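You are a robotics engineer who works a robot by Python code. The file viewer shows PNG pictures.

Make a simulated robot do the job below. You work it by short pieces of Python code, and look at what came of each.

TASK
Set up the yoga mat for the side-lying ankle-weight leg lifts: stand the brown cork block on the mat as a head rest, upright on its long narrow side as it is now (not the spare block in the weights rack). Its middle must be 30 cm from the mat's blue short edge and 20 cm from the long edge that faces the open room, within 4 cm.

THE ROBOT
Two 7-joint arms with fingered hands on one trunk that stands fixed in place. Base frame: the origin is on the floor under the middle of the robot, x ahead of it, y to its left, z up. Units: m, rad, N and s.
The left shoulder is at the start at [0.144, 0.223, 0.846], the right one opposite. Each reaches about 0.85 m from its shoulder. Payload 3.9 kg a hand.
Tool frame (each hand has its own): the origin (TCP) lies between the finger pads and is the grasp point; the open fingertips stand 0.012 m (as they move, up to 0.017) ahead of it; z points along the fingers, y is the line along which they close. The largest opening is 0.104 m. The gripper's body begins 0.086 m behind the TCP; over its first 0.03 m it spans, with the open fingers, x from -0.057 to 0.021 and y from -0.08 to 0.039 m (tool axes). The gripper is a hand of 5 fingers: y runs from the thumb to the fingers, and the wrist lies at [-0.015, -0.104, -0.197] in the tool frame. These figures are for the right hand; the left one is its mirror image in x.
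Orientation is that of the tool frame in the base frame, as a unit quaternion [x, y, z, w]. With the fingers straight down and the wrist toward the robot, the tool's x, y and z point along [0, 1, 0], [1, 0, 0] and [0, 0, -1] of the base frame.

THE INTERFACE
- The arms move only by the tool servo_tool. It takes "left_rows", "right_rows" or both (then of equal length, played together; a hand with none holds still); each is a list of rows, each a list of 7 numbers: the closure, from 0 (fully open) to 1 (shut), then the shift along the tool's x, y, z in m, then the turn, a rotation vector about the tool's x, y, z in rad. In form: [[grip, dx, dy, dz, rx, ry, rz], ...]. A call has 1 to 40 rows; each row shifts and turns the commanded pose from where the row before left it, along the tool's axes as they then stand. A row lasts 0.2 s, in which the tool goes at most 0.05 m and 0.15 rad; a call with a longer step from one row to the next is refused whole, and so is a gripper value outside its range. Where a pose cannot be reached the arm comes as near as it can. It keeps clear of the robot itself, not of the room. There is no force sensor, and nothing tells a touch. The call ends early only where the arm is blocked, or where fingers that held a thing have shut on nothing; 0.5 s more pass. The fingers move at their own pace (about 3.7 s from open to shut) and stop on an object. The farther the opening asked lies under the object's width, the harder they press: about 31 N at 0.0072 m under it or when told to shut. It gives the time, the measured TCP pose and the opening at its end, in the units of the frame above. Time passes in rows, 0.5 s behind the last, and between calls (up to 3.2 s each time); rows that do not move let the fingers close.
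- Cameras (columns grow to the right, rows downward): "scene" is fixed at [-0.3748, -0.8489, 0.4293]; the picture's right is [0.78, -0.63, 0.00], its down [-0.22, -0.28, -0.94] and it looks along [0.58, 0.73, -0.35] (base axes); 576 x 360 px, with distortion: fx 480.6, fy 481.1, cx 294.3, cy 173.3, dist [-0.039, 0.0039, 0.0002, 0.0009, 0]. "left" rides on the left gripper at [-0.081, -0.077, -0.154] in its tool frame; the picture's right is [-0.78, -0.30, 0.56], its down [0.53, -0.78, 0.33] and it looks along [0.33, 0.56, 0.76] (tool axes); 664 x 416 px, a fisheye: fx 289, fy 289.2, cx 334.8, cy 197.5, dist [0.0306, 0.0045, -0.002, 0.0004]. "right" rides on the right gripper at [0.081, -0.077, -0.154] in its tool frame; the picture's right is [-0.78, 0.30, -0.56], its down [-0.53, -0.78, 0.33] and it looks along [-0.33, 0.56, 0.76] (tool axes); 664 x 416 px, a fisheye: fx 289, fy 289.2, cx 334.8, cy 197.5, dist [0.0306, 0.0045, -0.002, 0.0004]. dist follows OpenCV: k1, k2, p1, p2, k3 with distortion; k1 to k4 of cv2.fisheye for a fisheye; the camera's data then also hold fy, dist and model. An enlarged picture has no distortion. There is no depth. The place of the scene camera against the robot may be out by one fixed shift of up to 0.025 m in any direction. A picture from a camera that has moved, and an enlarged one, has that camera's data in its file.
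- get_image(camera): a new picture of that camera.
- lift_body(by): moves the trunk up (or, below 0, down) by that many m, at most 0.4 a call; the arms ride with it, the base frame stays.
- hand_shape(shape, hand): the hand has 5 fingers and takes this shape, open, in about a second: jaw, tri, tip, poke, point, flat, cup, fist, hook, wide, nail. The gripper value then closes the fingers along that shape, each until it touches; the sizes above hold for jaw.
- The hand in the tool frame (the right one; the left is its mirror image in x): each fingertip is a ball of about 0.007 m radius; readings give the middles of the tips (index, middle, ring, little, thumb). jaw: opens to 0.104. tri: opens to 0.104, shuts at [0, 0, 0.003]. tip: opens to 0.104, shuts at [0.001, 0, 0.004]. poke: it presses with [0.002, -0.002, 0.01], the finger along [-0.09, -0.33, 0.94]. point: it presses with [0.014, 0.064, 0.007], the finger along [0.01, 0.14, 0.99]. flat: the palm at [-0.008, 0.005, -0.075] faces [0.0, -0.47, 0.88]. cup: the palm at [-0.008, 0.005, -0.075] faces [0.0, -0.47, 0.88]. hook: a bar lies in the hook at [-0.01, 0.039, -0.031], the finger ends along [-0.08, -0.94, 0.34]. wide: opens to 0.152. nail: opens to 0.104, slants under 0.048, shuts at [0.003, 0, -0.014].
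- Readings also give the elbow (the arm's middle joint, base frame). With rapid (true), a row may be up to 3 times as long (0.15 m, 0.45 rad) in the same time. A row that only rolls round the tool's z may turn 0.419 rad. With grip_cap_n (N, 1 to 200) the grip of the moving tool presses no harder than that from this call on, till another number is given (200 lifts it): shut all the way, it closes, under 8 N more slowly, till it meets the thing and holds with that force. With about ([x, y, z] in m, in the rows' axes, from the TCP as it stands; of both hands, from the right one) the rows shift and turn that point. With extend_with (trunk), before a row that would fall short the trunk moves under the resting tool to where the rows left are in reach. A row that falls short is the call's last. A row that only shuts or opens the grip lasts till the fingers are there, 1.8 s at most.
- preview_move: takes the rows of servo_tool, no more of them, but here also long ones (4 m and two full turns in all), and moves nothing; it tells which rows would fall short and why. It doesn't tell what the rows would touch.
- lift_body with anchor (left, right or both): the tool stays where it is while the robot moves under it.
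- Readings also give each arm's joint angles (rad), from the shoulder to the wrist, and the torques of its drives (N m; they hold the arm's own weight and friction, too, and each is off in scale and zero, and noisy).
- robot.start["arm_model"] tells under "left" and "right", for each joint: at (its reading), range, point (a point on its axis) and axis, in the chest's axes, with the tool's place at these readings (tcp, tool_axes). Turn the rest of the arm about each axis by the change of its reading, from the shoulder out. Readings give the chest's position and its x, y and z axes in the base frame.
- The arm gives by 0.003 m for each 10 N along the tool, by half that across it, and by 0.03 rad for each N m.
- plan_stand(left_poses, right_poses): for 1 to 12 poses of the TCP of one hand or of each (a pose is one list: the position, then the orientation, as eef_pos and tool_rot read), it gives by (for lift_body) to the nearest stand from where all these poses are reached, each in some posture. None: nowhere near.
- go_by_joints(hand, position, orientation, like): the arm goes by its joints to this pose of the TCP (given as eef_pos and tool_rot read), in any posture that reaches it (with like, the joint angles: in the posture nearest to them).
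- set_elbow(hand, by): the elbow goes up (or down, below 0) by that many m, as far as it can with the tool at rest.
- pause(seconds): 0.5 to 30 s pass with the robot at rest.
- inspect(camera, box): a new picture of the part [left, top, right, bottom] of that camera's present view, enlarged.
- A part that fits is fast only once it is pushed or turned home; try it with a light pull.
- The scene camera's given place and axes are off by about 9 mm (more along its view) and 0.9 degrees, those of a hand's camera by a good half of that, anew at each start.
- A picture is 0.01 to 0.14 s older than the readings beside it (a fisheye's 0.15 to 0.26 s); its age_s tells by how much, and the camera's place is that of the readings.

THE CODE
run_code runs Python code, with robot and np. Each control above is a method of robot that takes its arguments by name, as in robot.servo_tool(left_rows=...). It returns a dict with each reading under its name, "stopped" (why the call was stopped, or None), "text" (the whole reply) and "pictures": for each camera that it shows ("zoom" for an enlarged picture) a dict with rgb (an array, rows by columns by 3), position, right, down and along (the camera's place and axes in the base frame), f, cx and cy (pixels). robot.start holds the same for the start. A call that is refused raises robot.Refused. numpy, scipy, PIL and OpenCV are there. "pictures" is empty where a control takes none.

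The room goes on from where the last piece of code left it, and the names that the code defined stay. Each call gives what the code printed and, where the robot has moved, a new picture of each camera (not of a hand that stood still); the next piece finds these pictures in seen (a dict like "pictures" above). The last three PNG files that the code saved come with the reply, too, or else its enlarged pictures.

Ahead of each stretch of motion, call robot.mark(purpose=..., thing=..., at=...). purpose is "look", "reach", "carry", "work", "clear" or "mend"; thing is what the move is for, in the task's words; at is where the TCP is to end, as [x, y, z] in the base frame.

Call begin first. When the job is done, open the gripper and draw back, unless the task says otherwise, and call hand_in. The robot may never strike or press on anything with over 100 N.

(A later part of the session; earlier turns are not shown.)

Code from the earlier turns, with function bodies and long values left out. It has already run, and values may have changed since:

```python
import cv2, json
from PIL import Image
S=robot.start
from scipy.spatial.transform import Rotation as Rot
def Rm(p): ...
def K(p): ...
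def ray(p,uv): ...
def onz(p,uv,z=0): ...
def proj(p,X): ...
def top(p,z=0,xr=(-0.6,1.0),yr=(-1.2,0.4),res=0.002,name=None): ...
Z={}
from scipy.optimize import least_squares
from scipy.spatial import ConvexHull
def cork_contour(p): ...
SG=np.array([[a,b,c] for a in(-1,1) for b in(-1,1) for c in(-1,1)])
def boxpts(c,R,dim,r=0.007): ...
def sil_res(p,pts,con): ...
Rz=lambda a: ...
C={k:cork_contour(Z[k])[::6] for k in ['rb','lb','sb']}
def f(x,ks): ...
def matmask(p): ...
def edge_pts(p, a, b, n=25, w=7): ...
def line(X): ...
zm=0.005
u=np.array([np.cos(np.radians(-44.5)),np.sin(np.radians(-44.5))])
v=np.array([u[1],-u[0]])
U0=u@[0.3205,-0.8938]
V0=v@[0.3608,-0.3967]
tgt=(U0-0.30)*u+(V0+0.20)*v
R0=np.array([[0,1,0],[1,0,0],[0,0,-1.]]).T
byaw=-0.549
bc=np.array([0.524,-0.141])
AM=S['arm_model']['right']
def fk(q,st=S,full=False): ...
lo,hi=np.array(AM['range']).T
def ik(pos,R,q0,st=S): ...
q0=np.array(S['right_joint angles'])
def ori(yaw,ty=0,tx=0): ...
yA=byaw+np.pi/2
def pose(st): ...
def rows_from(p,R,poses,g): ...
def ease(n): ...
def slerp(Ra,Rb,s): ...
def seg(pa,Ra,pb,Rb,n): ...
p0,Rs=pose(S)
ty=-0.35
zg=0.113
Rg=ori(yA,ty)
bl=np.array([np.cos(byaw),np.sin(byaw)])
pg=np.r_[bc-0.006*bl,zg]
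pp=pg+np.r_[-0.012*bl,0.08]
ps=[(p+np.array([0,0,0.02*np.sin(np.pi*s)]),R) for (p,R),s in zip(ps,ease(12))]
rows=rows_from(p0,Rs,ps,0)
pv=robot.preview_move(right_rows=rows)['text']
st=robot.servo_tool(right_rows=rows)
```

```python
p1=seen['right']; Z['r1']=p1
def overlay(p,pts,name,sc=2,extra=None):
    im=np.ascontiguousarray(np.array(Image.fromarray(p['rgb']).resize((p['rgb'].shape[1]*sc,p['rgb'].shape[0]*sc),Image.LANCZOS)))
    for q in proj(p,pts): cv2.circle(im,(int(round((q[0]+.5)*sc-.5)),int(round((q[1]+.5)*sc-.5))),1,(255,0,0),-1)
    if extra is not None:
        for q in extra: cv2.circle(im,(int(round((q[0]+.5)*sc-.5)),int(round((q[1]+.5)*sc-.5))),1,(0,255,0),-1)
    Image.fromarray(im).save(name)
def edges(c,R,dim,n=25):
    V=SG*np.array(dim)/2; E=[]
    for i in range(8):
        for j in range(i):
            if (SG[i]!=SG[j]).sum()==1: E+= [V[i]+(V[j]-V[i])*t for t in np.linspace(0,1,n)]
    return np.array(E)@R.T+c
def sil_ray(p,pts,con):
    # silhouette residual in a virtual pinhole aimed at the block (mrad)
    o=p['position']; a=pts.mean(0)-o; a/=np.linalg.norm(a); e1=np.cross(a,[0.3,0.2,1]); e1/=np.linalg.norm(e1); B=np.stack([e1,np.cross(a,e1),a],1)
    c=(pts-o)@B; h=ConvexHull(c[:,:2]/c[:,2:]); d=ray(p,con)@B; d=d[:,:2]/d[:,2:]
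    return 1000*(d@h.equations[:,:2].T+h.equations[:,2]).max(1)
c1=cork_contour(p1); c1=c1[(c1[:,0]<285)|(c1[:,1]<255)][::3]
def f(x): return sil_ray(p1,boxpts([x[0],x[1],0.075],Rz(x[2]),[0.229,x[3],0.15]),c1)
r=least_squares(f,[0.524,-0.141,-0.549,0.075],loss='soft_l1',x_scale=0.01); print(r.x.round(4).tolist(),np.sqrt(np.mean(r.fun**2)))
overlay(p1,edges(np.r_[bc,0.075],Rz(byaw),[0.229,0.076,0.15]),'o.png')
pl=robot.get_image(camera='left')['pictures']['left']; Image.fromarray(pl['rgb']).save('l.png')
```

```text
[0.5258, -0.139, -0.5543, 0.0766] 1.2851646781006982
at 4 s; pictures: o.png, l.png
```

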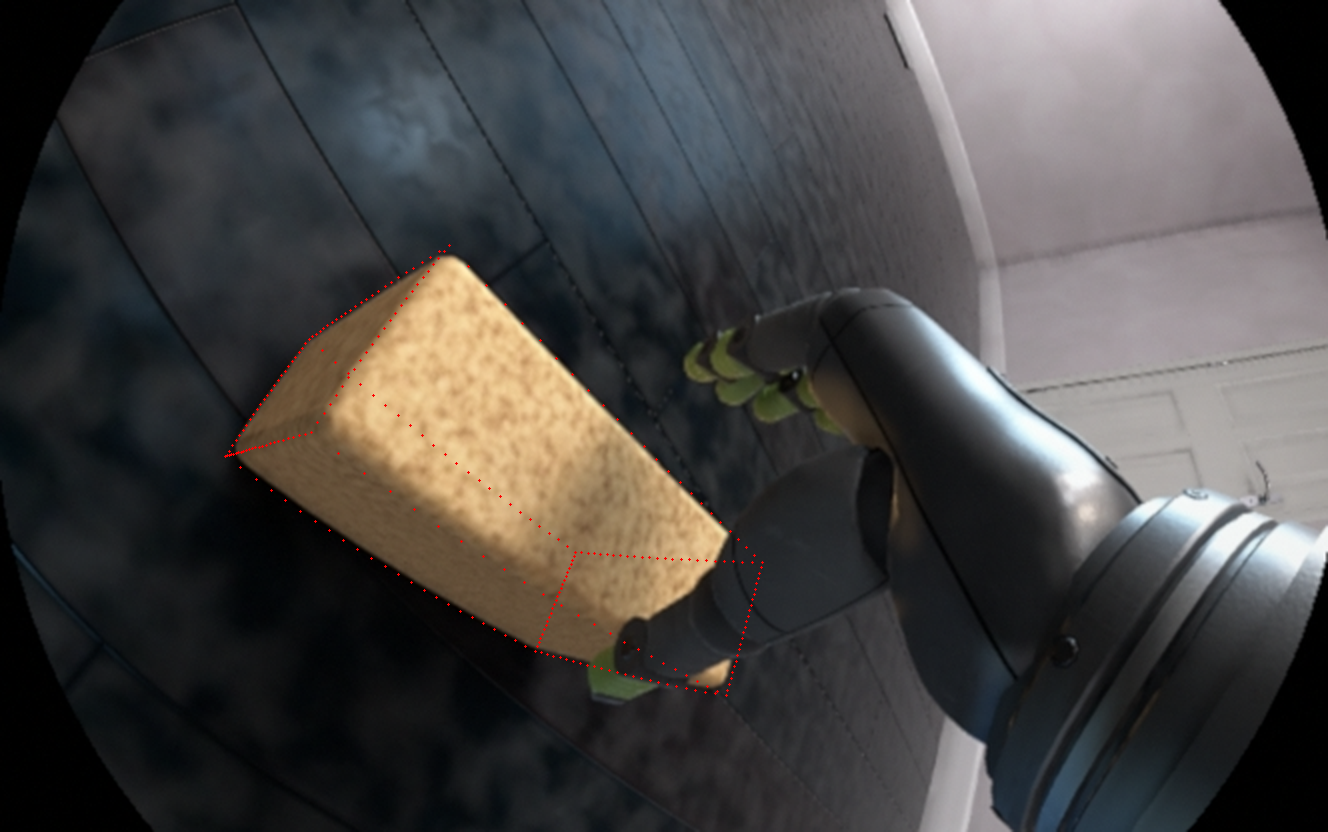

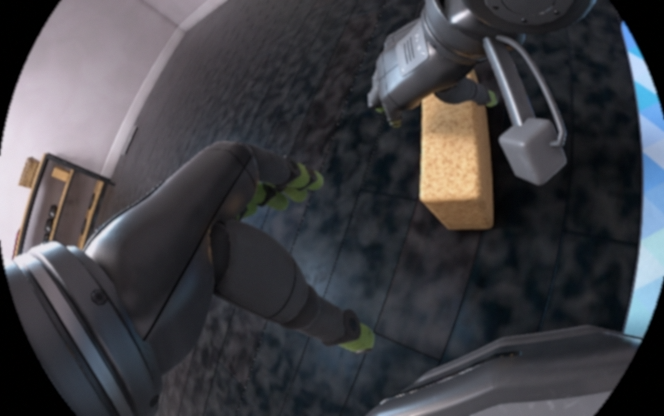

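```python
bc=np.array([0.5253,-0.1395]); pg=np.r_[bc-0.006*bl,zg]
pc,Rc=pose(st)
rows=rows_from(pc,Rc,seg(pc,Rc,pg,Rg,6),0)+[[1,0,0,0,0,0,0]]
pv=robot.preview_move(right_rows=rows)['text']; print(pv)
assert 'every row' in pv
robot.mark(purpose='reach',thing='brown cork block',at=[float(a) for a in pg])
st=robot.servo_tool(right_rows=rows)
def show(st): print('\n'.join(l for l in st['text'].split('\n') if not l.startswith('left')),st['stopped'])
show(st); print(pg)
pl=robot.get_image(camera='left')['pictures']['left']; Image.fromarray(pl['rgb']).save('l.png')
```

```text
every row is in reach
right fingertips at the last pose, as now bent (base frame): [[0.546, -0.086, 0.11], [0.561, -0.093, 0.114], [0.573, -0.101, 0.124], [0.578, -0.107, 0.147], [0.489, -0.188, 0.112]]
time_s: 7.1
right_eef_pos: [0.521, -0.1351, 0.1177]
right_tool_rot: [0.267, 0.948, -0.041, 0.167]
right_finger_gap: 0.0847
right_shape: jaw
right_fingertips: [[0.0065, 0.055, 0.0037], [-0.0106, 0.041, 0.0046], [-0.0269, 0.0429, -0.0006], [-0.0415, 0.0449, -0.0127], [0.0004, -0.0479, 0.0033]]
right_joint angles: [0.838, 0.272, -1.157, 0.705, 0.372, 0.017, -0.244]
right_joint torques: [7.77, 2.03, 1.37, 2.32, 0.14, 0.18, 0.04]
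right_elbow: [0.2592, -0.2937, 0.5459]
right joints allow a turn about the tool's z of: [1.222, 0.0]
trunk travel left (down, up): [-0.014, 0.377]
chest position: [0.1092, -0.0013, 0.8654]
chest axes: [[0.8775, 0.0, -0.4795], [0.0002, 1.0, 0.0004], [0.4795, -0.0004, 0.8775]] None
[ 0.52  -0.136  0.113]
at 7 s; pictures: scene, right, l.png
```

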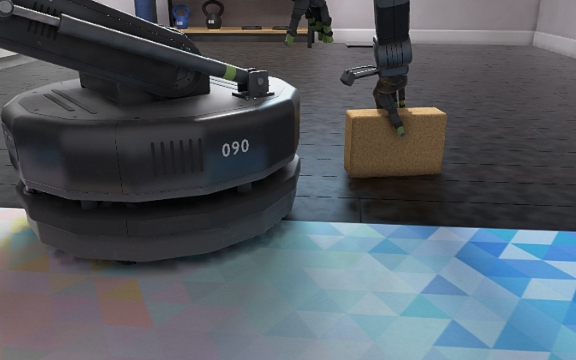

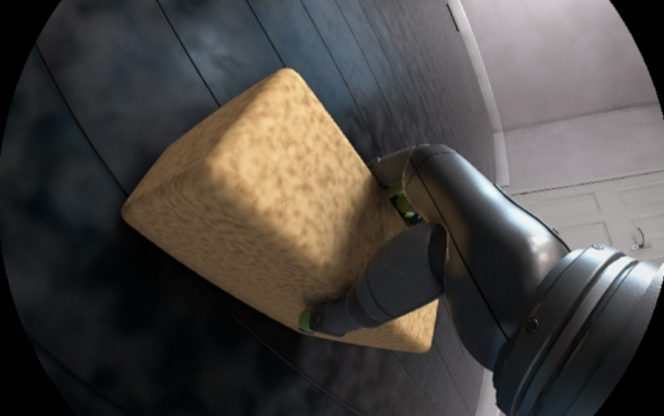

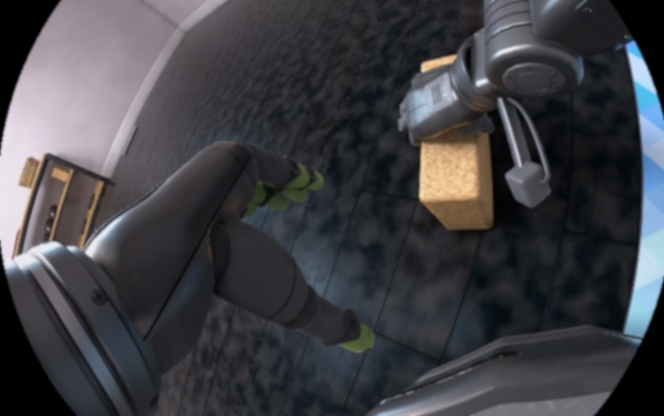

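```python
pg_pic=seen['right']; st_g=st
a=robot.inspect(camera='right',box=[290,130,470,350])
b=robot.inspect(camera='scene',box=[355,70,435,150])
c=robot.inspect(camera='left',box=[385,55,515,175])
print(c['text'])
```

```text
3.83 times; it has an f, cx and cy of its own
at 7 s; pictures: 066_zoom.png, 067_zoom.png, 068_zoom.png
```

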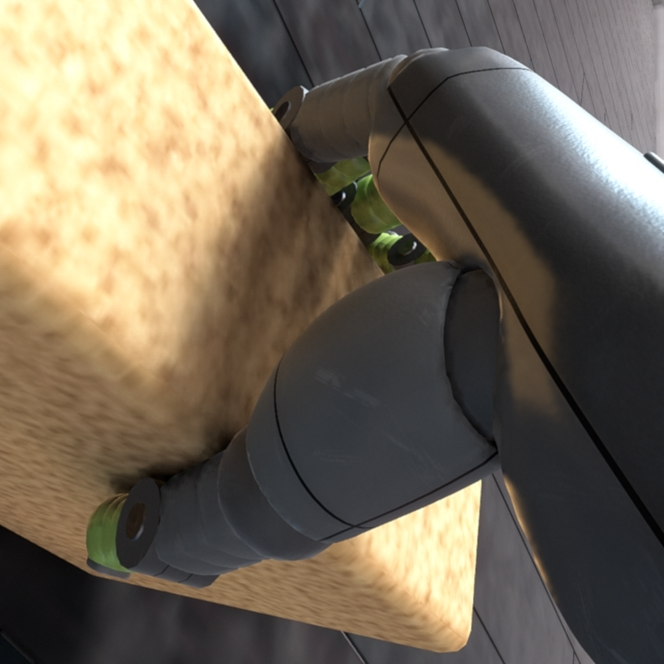

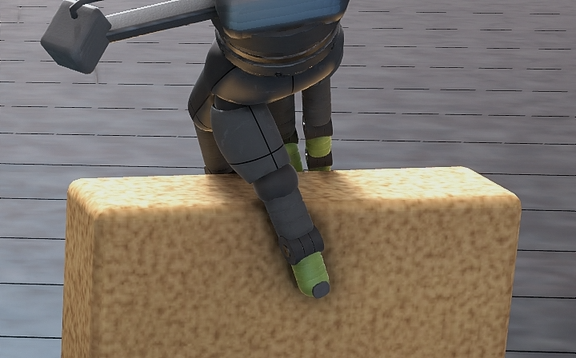

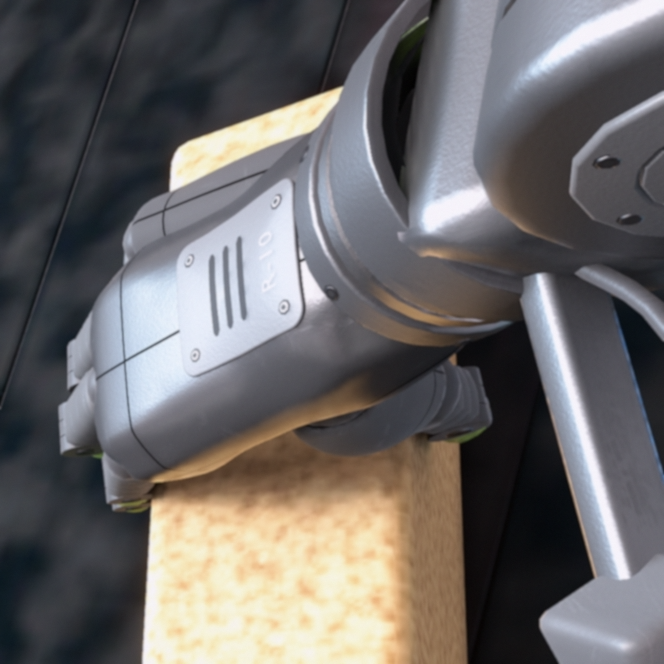

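```python
def fit_block(p,con,x0,dim=(0.229,0.076,0.15)):
    def f(x): return sil_ray(p,boxpts(x[:3],Rot.from_euler('ZYX',x[3:6]).as_matrix(),dim),con)
    r=least_squares(f,x0,loss='soft_l1',x_scale=0.01); return r.x,np.sqrt(np.mean(r.fun**2))
def held_con(p):
    c=cork_contour(p); return c[(c[:,0]<285)|(c[:,1]<155)|((c[:,0]>375)&(c[:,1]>340))|((c[:,0]>430)&(c[:,1]>315))][::3]
xg,e=fit_block(pg_pic,held_con(pg_pic),[*bc,0.075,byaw,0,0]); print('grasped',xg,e)
pc,Rc=pose(st)
Rp=ori(np.radians(-44.5),ty)
robot.mark(purpose='carry',thing='brown cork block',at=[float(tgt[0]+0.004),float(tgt[1]+0.004),0.123])
pl_=np.r_[pg[:2],0.16]
st=robot.servo_tool(right_rows=rows_from(pg,Rg,seg(pg,Rg,pl_,Rg,6),1)); show(st)
xl,e=fit_block(seen['right'],held_con(seen['right']),xg+[0,0,0.04,0,0,0]) if False else (None,None)
pl=robot.get_image(camera='left')['pictures']['left']; Image.fromarray(pl['rgb']).save('l.png')
```

```text
grasped [ 0.525 -0.143  0.082 -0.553 -0.006  0.053] 2.40869485022387
time_s: 8.8
right_eef_pos: [0.5185, -0.138, 0.1621]
right_tool_rot: [0.267, 0.948, -0.047, 0.167]
right_finger_gap: 0.0849
right_shape: jaw
right_fingertips: [[0.0065, 0.0524, 0.0051], [-0.011, 0.0406, 0.0051], [-0.0277, 0.0426, -0.0002], [-0.0429, 0.0438, -0.0131], [-0.0017, -0.0458, 0.0033]]
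right_joint angles: [0.745, 0.396, -1.011, 1.061, 0.3, -0.211, -0.267]
right_joint torques: [11.29, 1.55, 3.68, 6.97, 0.03, 1.5, 0.03]
right_elbow: [0.2298, -0.3337, 0.5505]
right joints allow a turn about the tool's z of: [0.698, -0.349]
trunk travel left (down, up): [-0.014, 0.377]
chest position: [0.1106, -0.001, 0.8638]
chest axes: [[0.8768, 0.0004, -0.4809], [0.0, 1.0, 0.0008], [0.4809, -0.0007, 0.8768]] None
at 9 s; pictures: scene, right, l.png
```

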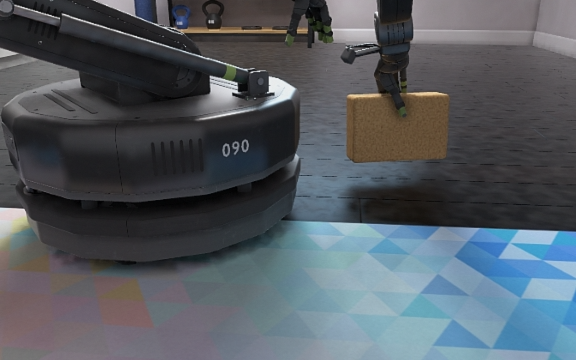

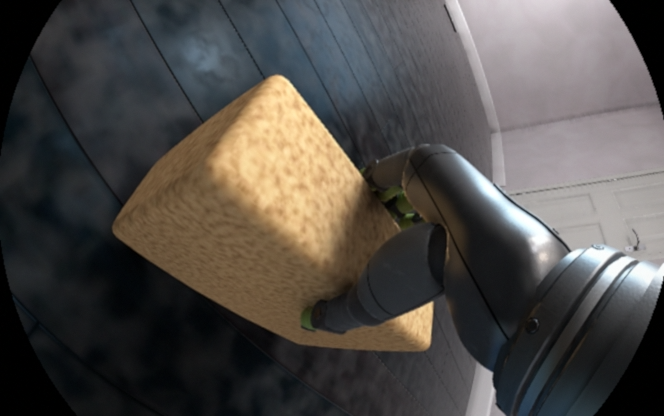

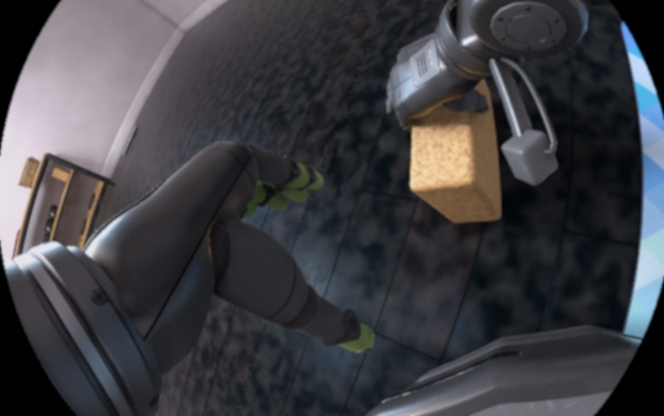

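```python
pr=seen['right']; st_l=st
zs=robot.inspect(camera='scene',box=[325,75,465,175])['pictures']['zoom']
def hull_con(p,step=3):
    c=cork_contour(p); h=ConvexHull(c); d=(c@h.equations[:,:2].T+h.equations[:,2]).max(1); return c[d>-1.5][::step]
dim=(0.229,0.076,0.15)
x0=[*bc,0.12,byaw,0,0]
cr=held_con(pr)
xr,e=fit_block(pr,cr,x0); print('right',xr,e)
cl=cork_contour(pl); cl=cl[(cl[:,1]>135)][::2]
xl,e=fit_block(pl,cl,x0); print('left',xl,e)
print('scene before',fit_block(Z['sb'],C['sb'],[*bc,0.075,byaw,0,0])); print('scene now',fit_block(zs,hull_con(zs),x0))
print('right before',fit_block(p1,c1,[*bc,0.075,byaw,0,0]),fit_block(Z['rb'],C['rb'],[*bc,0.075,byaw,0,0])); print('left before',fit_block(Z['lb'],C['lb'],[*bc,0.075,byaw,0,0]))
def f(x):
    pts=boxpts(x[:3],Rot.from_euler('ZYX',x[3:6]).as_matrix(),dim); return np.r_[sil_ray(pr,pts,cr),sil_ray(pl,pts,cl)]
r=least_squares(f,x0,loss='soft_l1',x_scale=0.01); print('both',r.x,np.sqrt(np.mean(r.fun**2))); xb=r.x
overlay(pr,edges(xb[:3],Rot.from_euler('ZYX',xb[3:6]).as_matrix(),dim),'o.png',extra=cr)
overlay(pl,edges(xb[:3],Rot.from_euler('ZYX',xb[3:6]).as_matrix(),dim),'o2.png',extra=cl)
```

```text
right [ 0.524 -0.147  0.117 -0.548 -0.002 -0.116] 1.7474214220740196
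left [ 0.518 -0.144  0.13  -0.543 -0.015 -0.111] 1.2209762446772248
scene before (array([ 0.515, -0.125,  0.087, -0.558, -0.004, -0.012]), np.float64(0.3496421690668752))
scene now (array([ 0.509, -0.134,  0.128, -0.582, -0.019, -0.083]), np.float64(1.3779195241483664))
right before (array([ 0.526, -0.139,  0.074, -0.553,  0.003, -0.011]), np.float64(1.2292290810206346)) (array([ 0.524, -0.142,  0.073, -0.553,  0.003, -0.002]), np.float64(0.6130719564487843))
left before (array([ 0.523, -0.137,  0.079, -0.545, -0.009, -0.004]), np.float64(0.8565415576264033))
both [ 0.524 -0.147  0.116 -0.559 -0.003 -0.133] 4.185510542285254
at 9 s; pictures: o.png, o2.png
```

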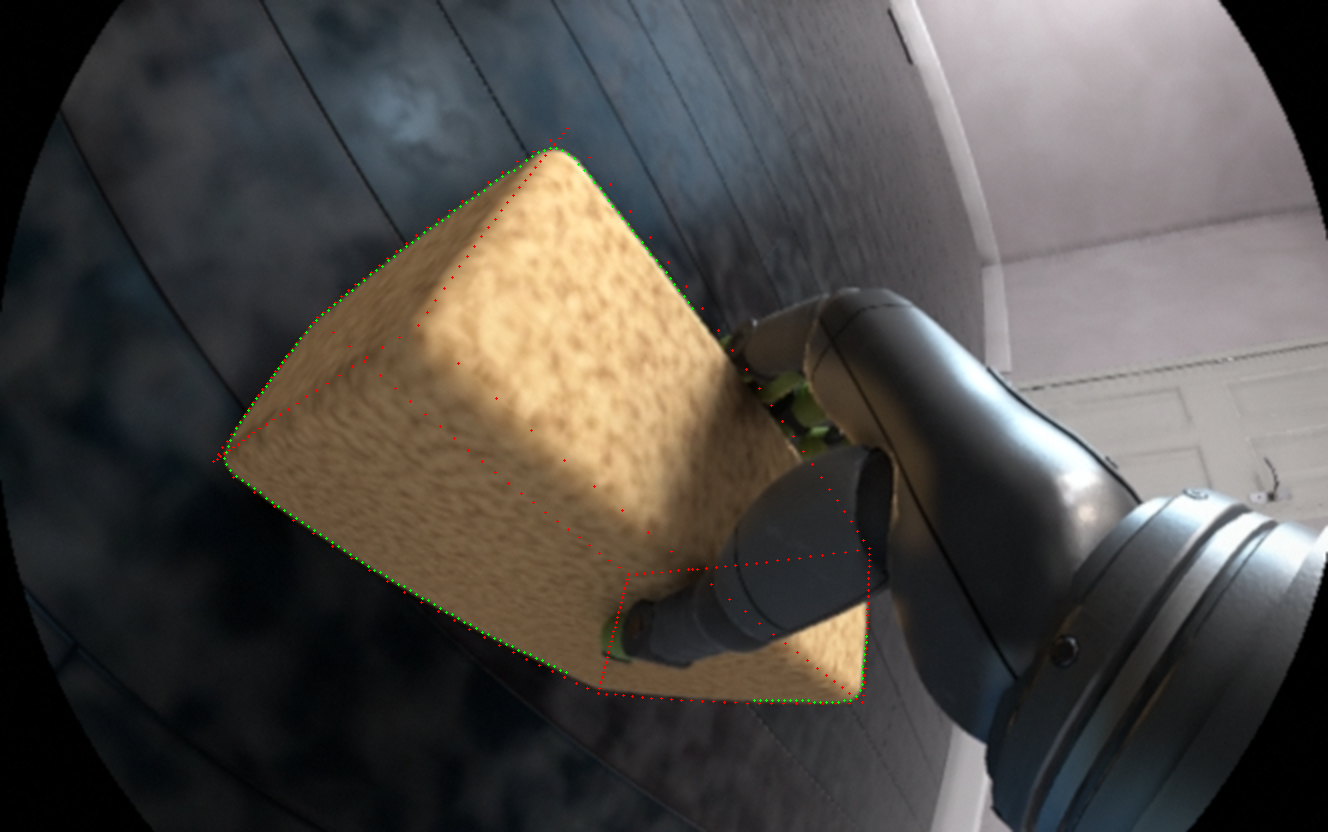

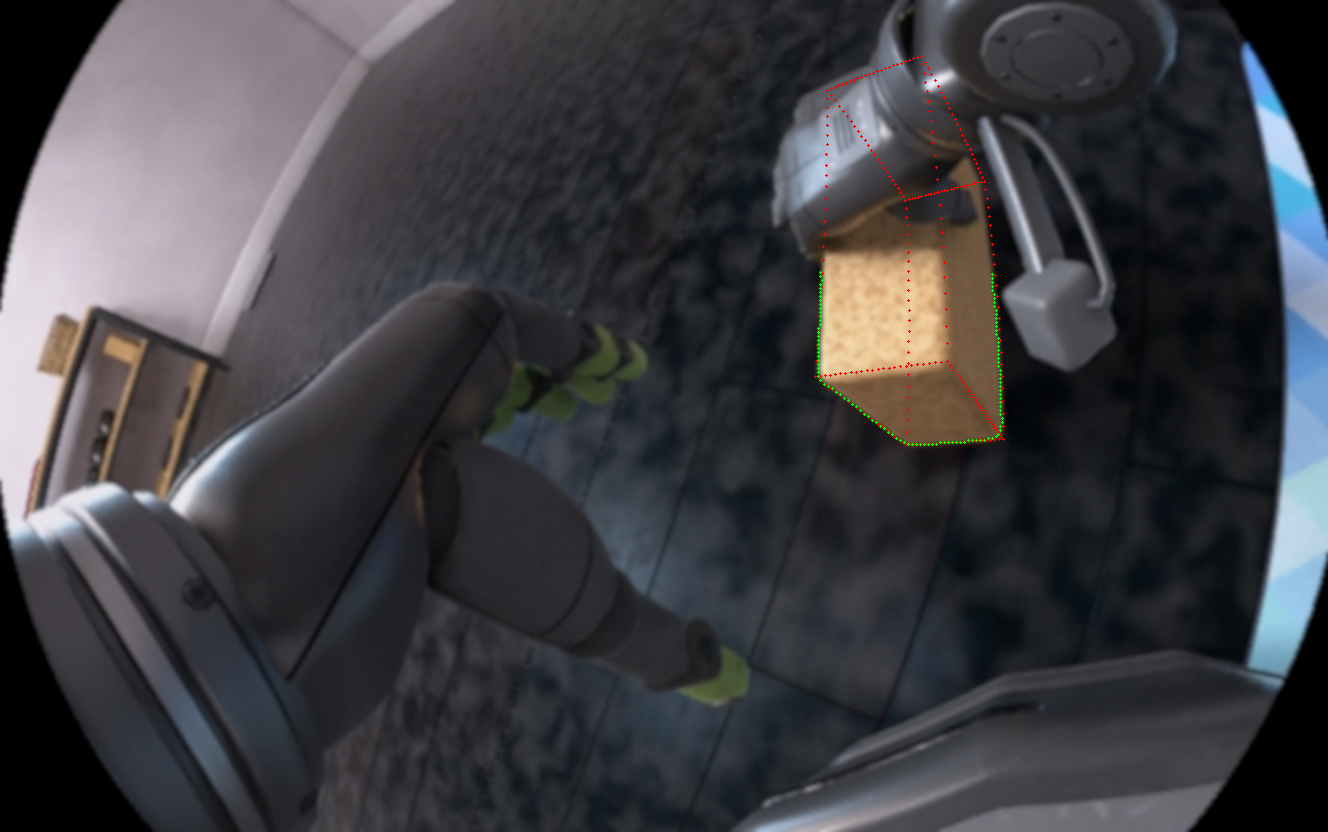

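```python
pc,Rc=pose(st)
Rb=Rot.from_euler('ZYX',[-0.548,-0.004,-0.11]).as_matrix(); cb=np.array([0.524,-0.147,0.117])
Rtb=Rc.T@Rb; ptb=Rc.T@(cb-pc)
yT=np.radians(-134.5)
def tool_for(c,Rb): R=Rb@Rtb.T; return c-R@ptb,R
ph,Rh=tool_for(np.r_[tgt,0.08+0.028],Rz(yT)); pe,_=tool_for(np.r_[tgt,0.08],Rz(yT))
n=24
ps=seg(pc,Rc,ph,Rh,n)
ps=[(p+np.array([0.012,-0.009,0.02])*np.sin(np.pi*s),R) for (p,R),s in zip(ps,ease(n))]
rows=rows_from(pc,Rc,ps,1)
print(ph,pe,np.linalg.norm(np.array(rows)[:,1:4],axis=1).max(),np.linalg.norm(np.array(rows)[:,4:],axis=1).max())
pv=robot.preview_move(right_rows=rows+rows_from(ph,Rh,[(pe-[0,0,0.006],Rh)],1))['text']; print(pv)
assert 'every row' in pv
robot.mark(purpose='carry',thing='brown cork block',at=[float(a) for a in pe])
st=robot.servo_tool(right_rows=rows); show(st)
```

```text
[ 0.241 -0.546  0.153] [ 0.241 -0.546  0.125] 0.030807278878634985 0.11234255560608616
every row is in reach
right fingertips at the last pose, as now bent (base frame): [[0.282, -0.58, 0.118], [0.262, -0.582, 0.122], [0.253, -0.594, 0.133], [0.245, -0.6, 0.15], [0.208, -0.515, 0.11]]
time_s: 14.2
right_eef_pos: [0.2416, -0.5454, 0.1525]
right_tool_rot: [0.911, 0.372, -0.136, 0.116]
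right_finger_gap: 0.0849
right_shape: jaw
right_fingertips: [[0.0065, 0.0524, 0.0051], [-0.011, 0.0406, 0.0051], [-0.0267, 0.0419, 0.0004], [-0.0423, 0.0424, -0.0118], [0.0006, -0.0472, 0.0042]]
right_joint angles: [0.197, -0.026, 0.819, 1.14, -0.67, -0.183, 0.578]
right_joint torques: [0.58, 9.29, 2.39, 8.52, -0.32, 0.81, 0.03]
right_elbow: [0.0581, -0.2289, 0.5286]
right joints allow a turn about the tool's z of: [0.175, -2.967]
trunk travel left (down, up): [-0.014, 0.377]
chest position: [0.1098, -0.0023, 0.8644]
chest axes: [[0.8777, 0.0008, -0.4792], [0.0, 1.0, 0.0017], [0.4792, -0.0015, 0.8777]] None
at 14 s; pictures: scene, right
```

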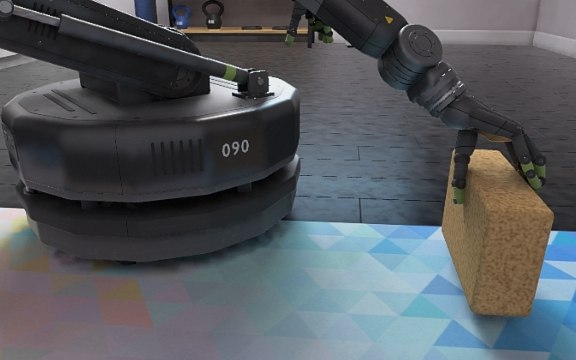

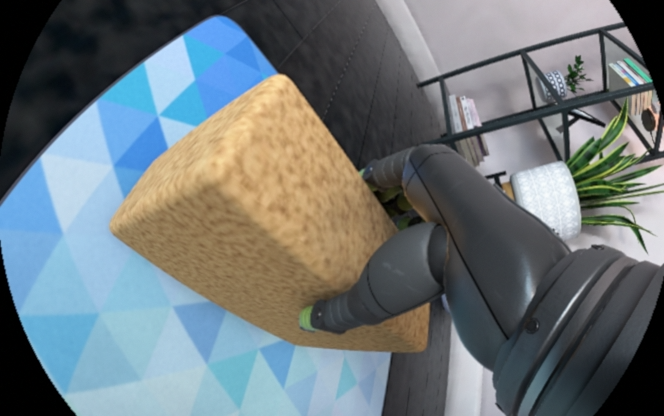

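```python
pr=seen['right']; cr=held_con(pr)
xr,e=fit_block(pr,cr,[*tgt,0.108,yT,0,0]); print('right',xr,e,'want',tgt,yT)
W=lambda a,b:list((U0-a)*u+(V0+b)*v)+[zm]
def dists(p,c,la,sa):
    for nm,a,b in [('long',W(la[0],0),W(la[1],0)),('short',W(0,sa[0]),W(0,sa[1]))]:
        X=edge_pts(p,a,b); cc,d,e=line(X); print(nm,cc,np.degrees(np.arctan2(d[1],d[0])).round(1),e.round(4),'dist',abs((c[:2]-cc)@(v if nm=='long' else u)).round(4))
dists(pr,xr,(0.05,0.42),(0.045,0.14))
top(pr,z=zm,xr=(-0.2,0.8),yr=(-1.1,-0.1),res=0.00125,name='t.png')
zs=robot.inspect(camera='scene',box=[400,130,576,330])['pictures']['zoom']
print('scene',fit_block(zs,hull_con(zs),xr))
```

```text
right [ 0.236 -0.551  0.106 -2.358  0.023 -0.018] 1.4759304181605608 want [ 0.235 -0.553] -2.3474678439323733
long [ 0.418 -0.459] 135.6 0.0009 dist 0.1927
short [ 0.524 -0.686] -133.5 0.0063 dist 0.3
scene (array([ 0.229, -0.54 ,  0.119, -2.355,  0.023, -0.013]), np.float64(0.6845763732289359))
at 14 s; pictures: t.png
```

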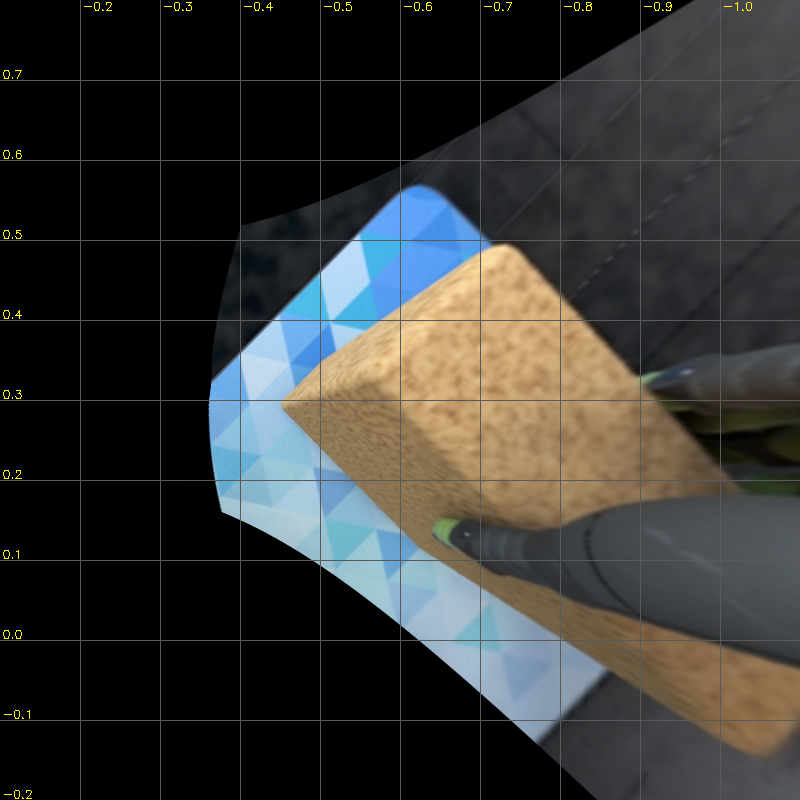

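```python
pc,Rc=pose(st)
Rb=Rot.from_euler('ZYX',[-2.356,0.022,-0.012]).as_matrix(); Rtb=Rc.T@Rb; ptb=Rc.T@(xr[:3]-pc)
pe,Re=tool_for(np.r_[tgt+0.002*v,0.078],Rz(yT))
rows=rows_from(pc,Rc,seg(pc,Rc,pe,Re,6),1)
pv=robot.preview_move(right_rows=rows)['text']; assert 'every row' in pv, pv
robot.mark(purpose='carry',thing='brown cork block',at=[float(a) for a in pe])
st=robot.servo_tool(right_rows=rows); show(st); print(pe)
pr=robot.get_image(camera='right')['pictures']['right']
print(fit_block(pr,held_con(pr),[*tgt,0.08,yT,0,0]))
zs=robot.inspect(camera='scene',box=[400,145,576,345])['pictures']['zoom']
print('scene',fit_block(zs,hull_con(zs),xr))
```

```text
time_s: 15.9
right_eef_pos: [0.2412, -0.5476, 0.1255]
right_tool_rot: [0.907, 0.375, -0.143, 0.125]
right_finger_gap: 0.0861
right_shape: jaw
right_fingertips: [[0.0048, 0.0543, 0.0032], [-0.011, 0.0406, 0.0051], [-0.0275, 0.0417, 0.0008], [-0.0437, 0.0417, -0.0118], [0.0006, -0.0472, 0.0042]]
right_joint angles: [0.358, -0.054, 1.079, 0.948, -0.873, 0.007, 0.504]
right_joint torques: [1.0, 9.55, 1.84, 6.19, -0.16, 0.54, -0.2]
right_elbow: [0.1081, -0.2221, 0.5212]
right joints allow a turn about the tool's z of: [1.396, -2.269]
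trunk travel left (down, up): [-0.014, 0.377]
chest position: [0.1103, -0.0007, 0.864]
chest axes: [[0.878, 0.0005, -0.4787], [-0.0001, 1.0, 0.0009], [0.4787, -0.0007, 0.878]] None
[ 0.239 -0.548  0.125]
(array([ 0.233, -0.556,  0.081, -2.352, -0.004, -0.004]), np.float64(2.037897646249972))
scene (array([ 0.228, -0.542,  0.092, -2.352,  0.001,  0.001]), np.float64(0.7108100873962512))
at 16 s; pictures: scene, right, 080_zoom.png
```

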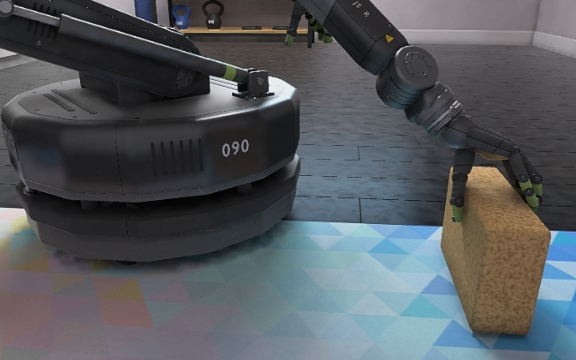

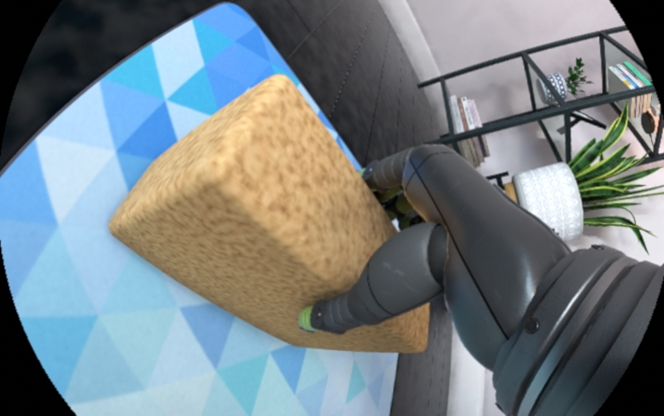

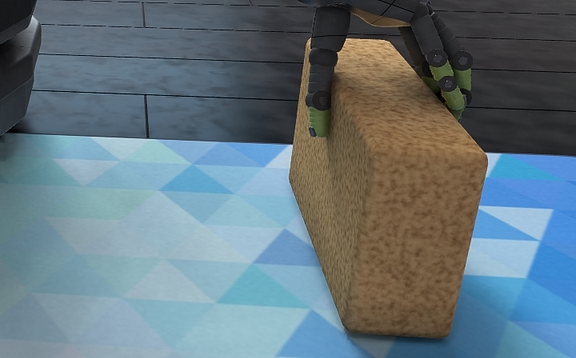

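```python
pc,Rc=pose(st)
n=9; ps=[(pc+np.r_[-v*0.05*s*s,0.16*s],Rc) for s in ease(n)]
rows=[[0,0,0,0,0,0,0]]+rows_from(pc,Rc,ps,0)
pv=robot.preview_move(right_rows=rows)['text']; assert 'every row' in pv, pv
robot.mark(purpose='clear',thing='brown cork block',at=[float(a) for a in ps[-1][0]])
st=robot.servo_tool(right_rows=rows); show(st)
```

```text
time_s: 19.8
right_eef_pos: [0.273, -0.5136, 0.2831]
right_tool_rot: [0.907, 0.374, -0.144, 0.127]
right_finger_gap: 0.0995
right_shape: jaw
right_fingertips: [[0.0057, 0.0575, 0.003], [-0.0112, 0.0592, 0.0045], [-0.0284, 0.0599, 0.0002], [-0.043, 0.0564, -0.0176], [0.0, -0.0598, 0.001]]
right_joint angles: [-0.134, 0.096, 0.429, 1.798, -0.494, -0.757, 0.73]
right_joint torques: [-1.79, 6.45, 2.77, 6.22, -0.63, 0.43, 0.12]
right_elbow: [-0.0345, -0.2649, 0.5722]
right joints allow a turn about the tool's z of: [0.524, -1.396]
trunk travel left (down, up): [-0.014, 0.377]
chest position: [0.1101, -0.0009, 0.8639]
chest axes: [[0.8779, 0.0005, -0.4788], [0.0, 1.0, 0.001], [0.4788, -0.0009, 0.8779]] None
at 20 s; pictures: scene, right
```

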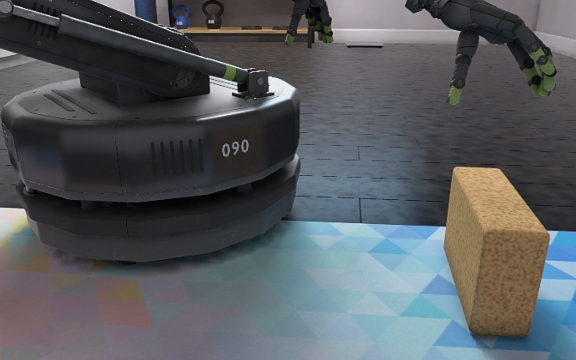

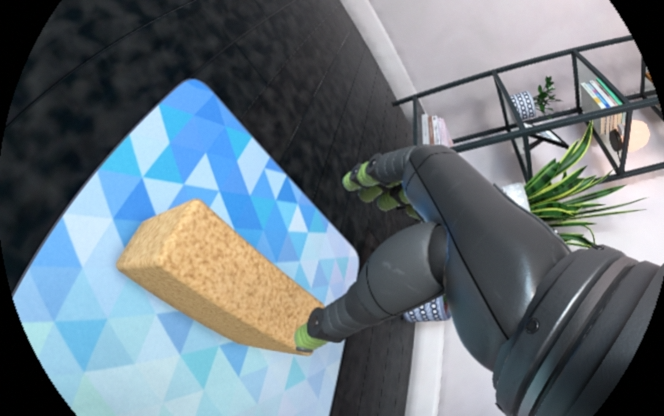

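```python
pr=robot.get_image(camera='right')['pictures']['right']
c=cork_contour(pr); c=c[(c[:,0]<288)|(c[:,1]<298)][::2]
xf,e=fit_block(pr,c,[*tgt,0.08,yT,0,0]); print(xf,e)
dists(pr,xf,(0.06,0.5),(0.06,0.5))
overlay(pr,edges(xf[:3],Rot.from_euler('ZYX',xf[3:6]).as_matrix(),dim),'o.png')
```

```text
[ 0.232 -0.558  0.072 -2.386  0.004  0.001] 1.0669425839123852
long [ 0.388 -0.426] 135.7 0.0089 dist 0.2035
short [ 0.392 -0.819] -134.8 0.001 dist 0.2971
at 20 s; pictures: o.png
```

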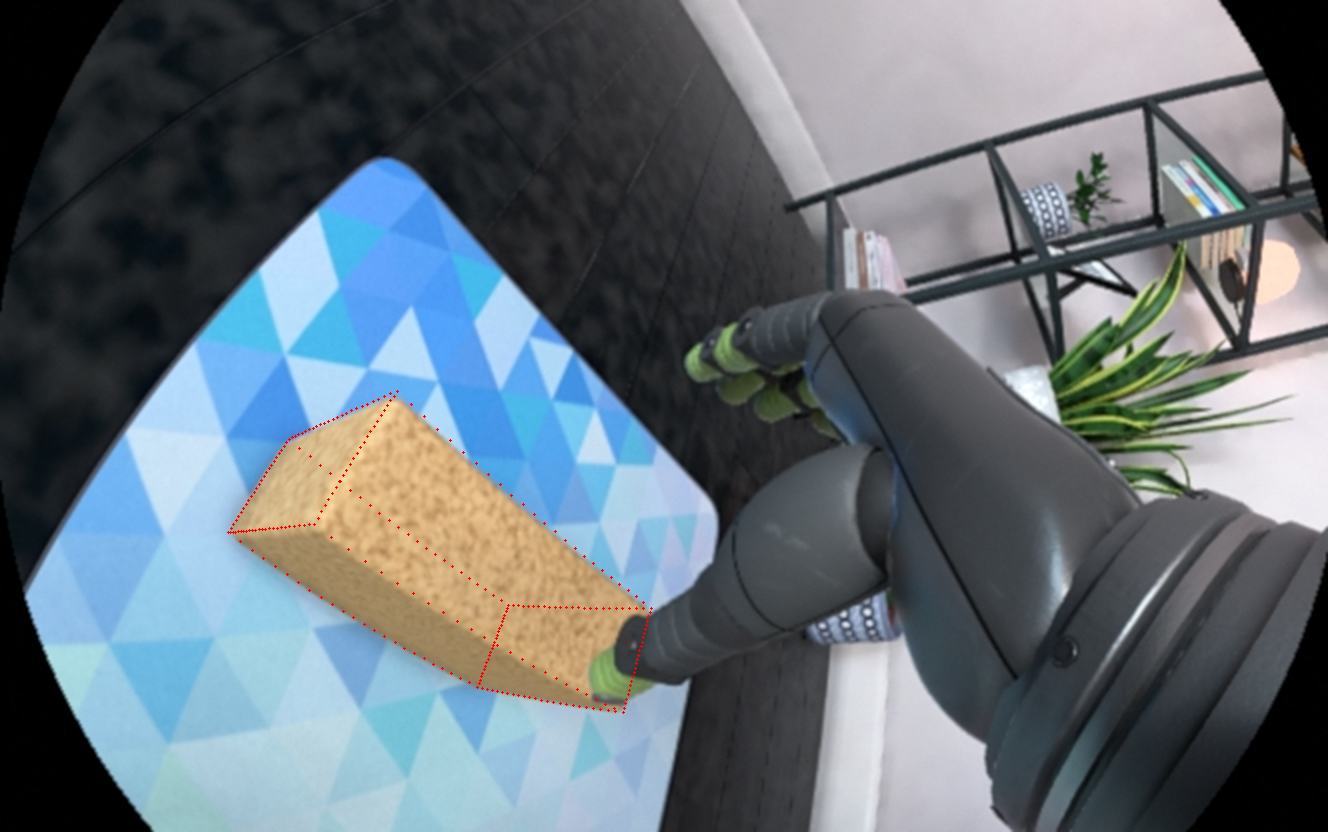

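Request:
hand_in()

```text
Handed in.
```

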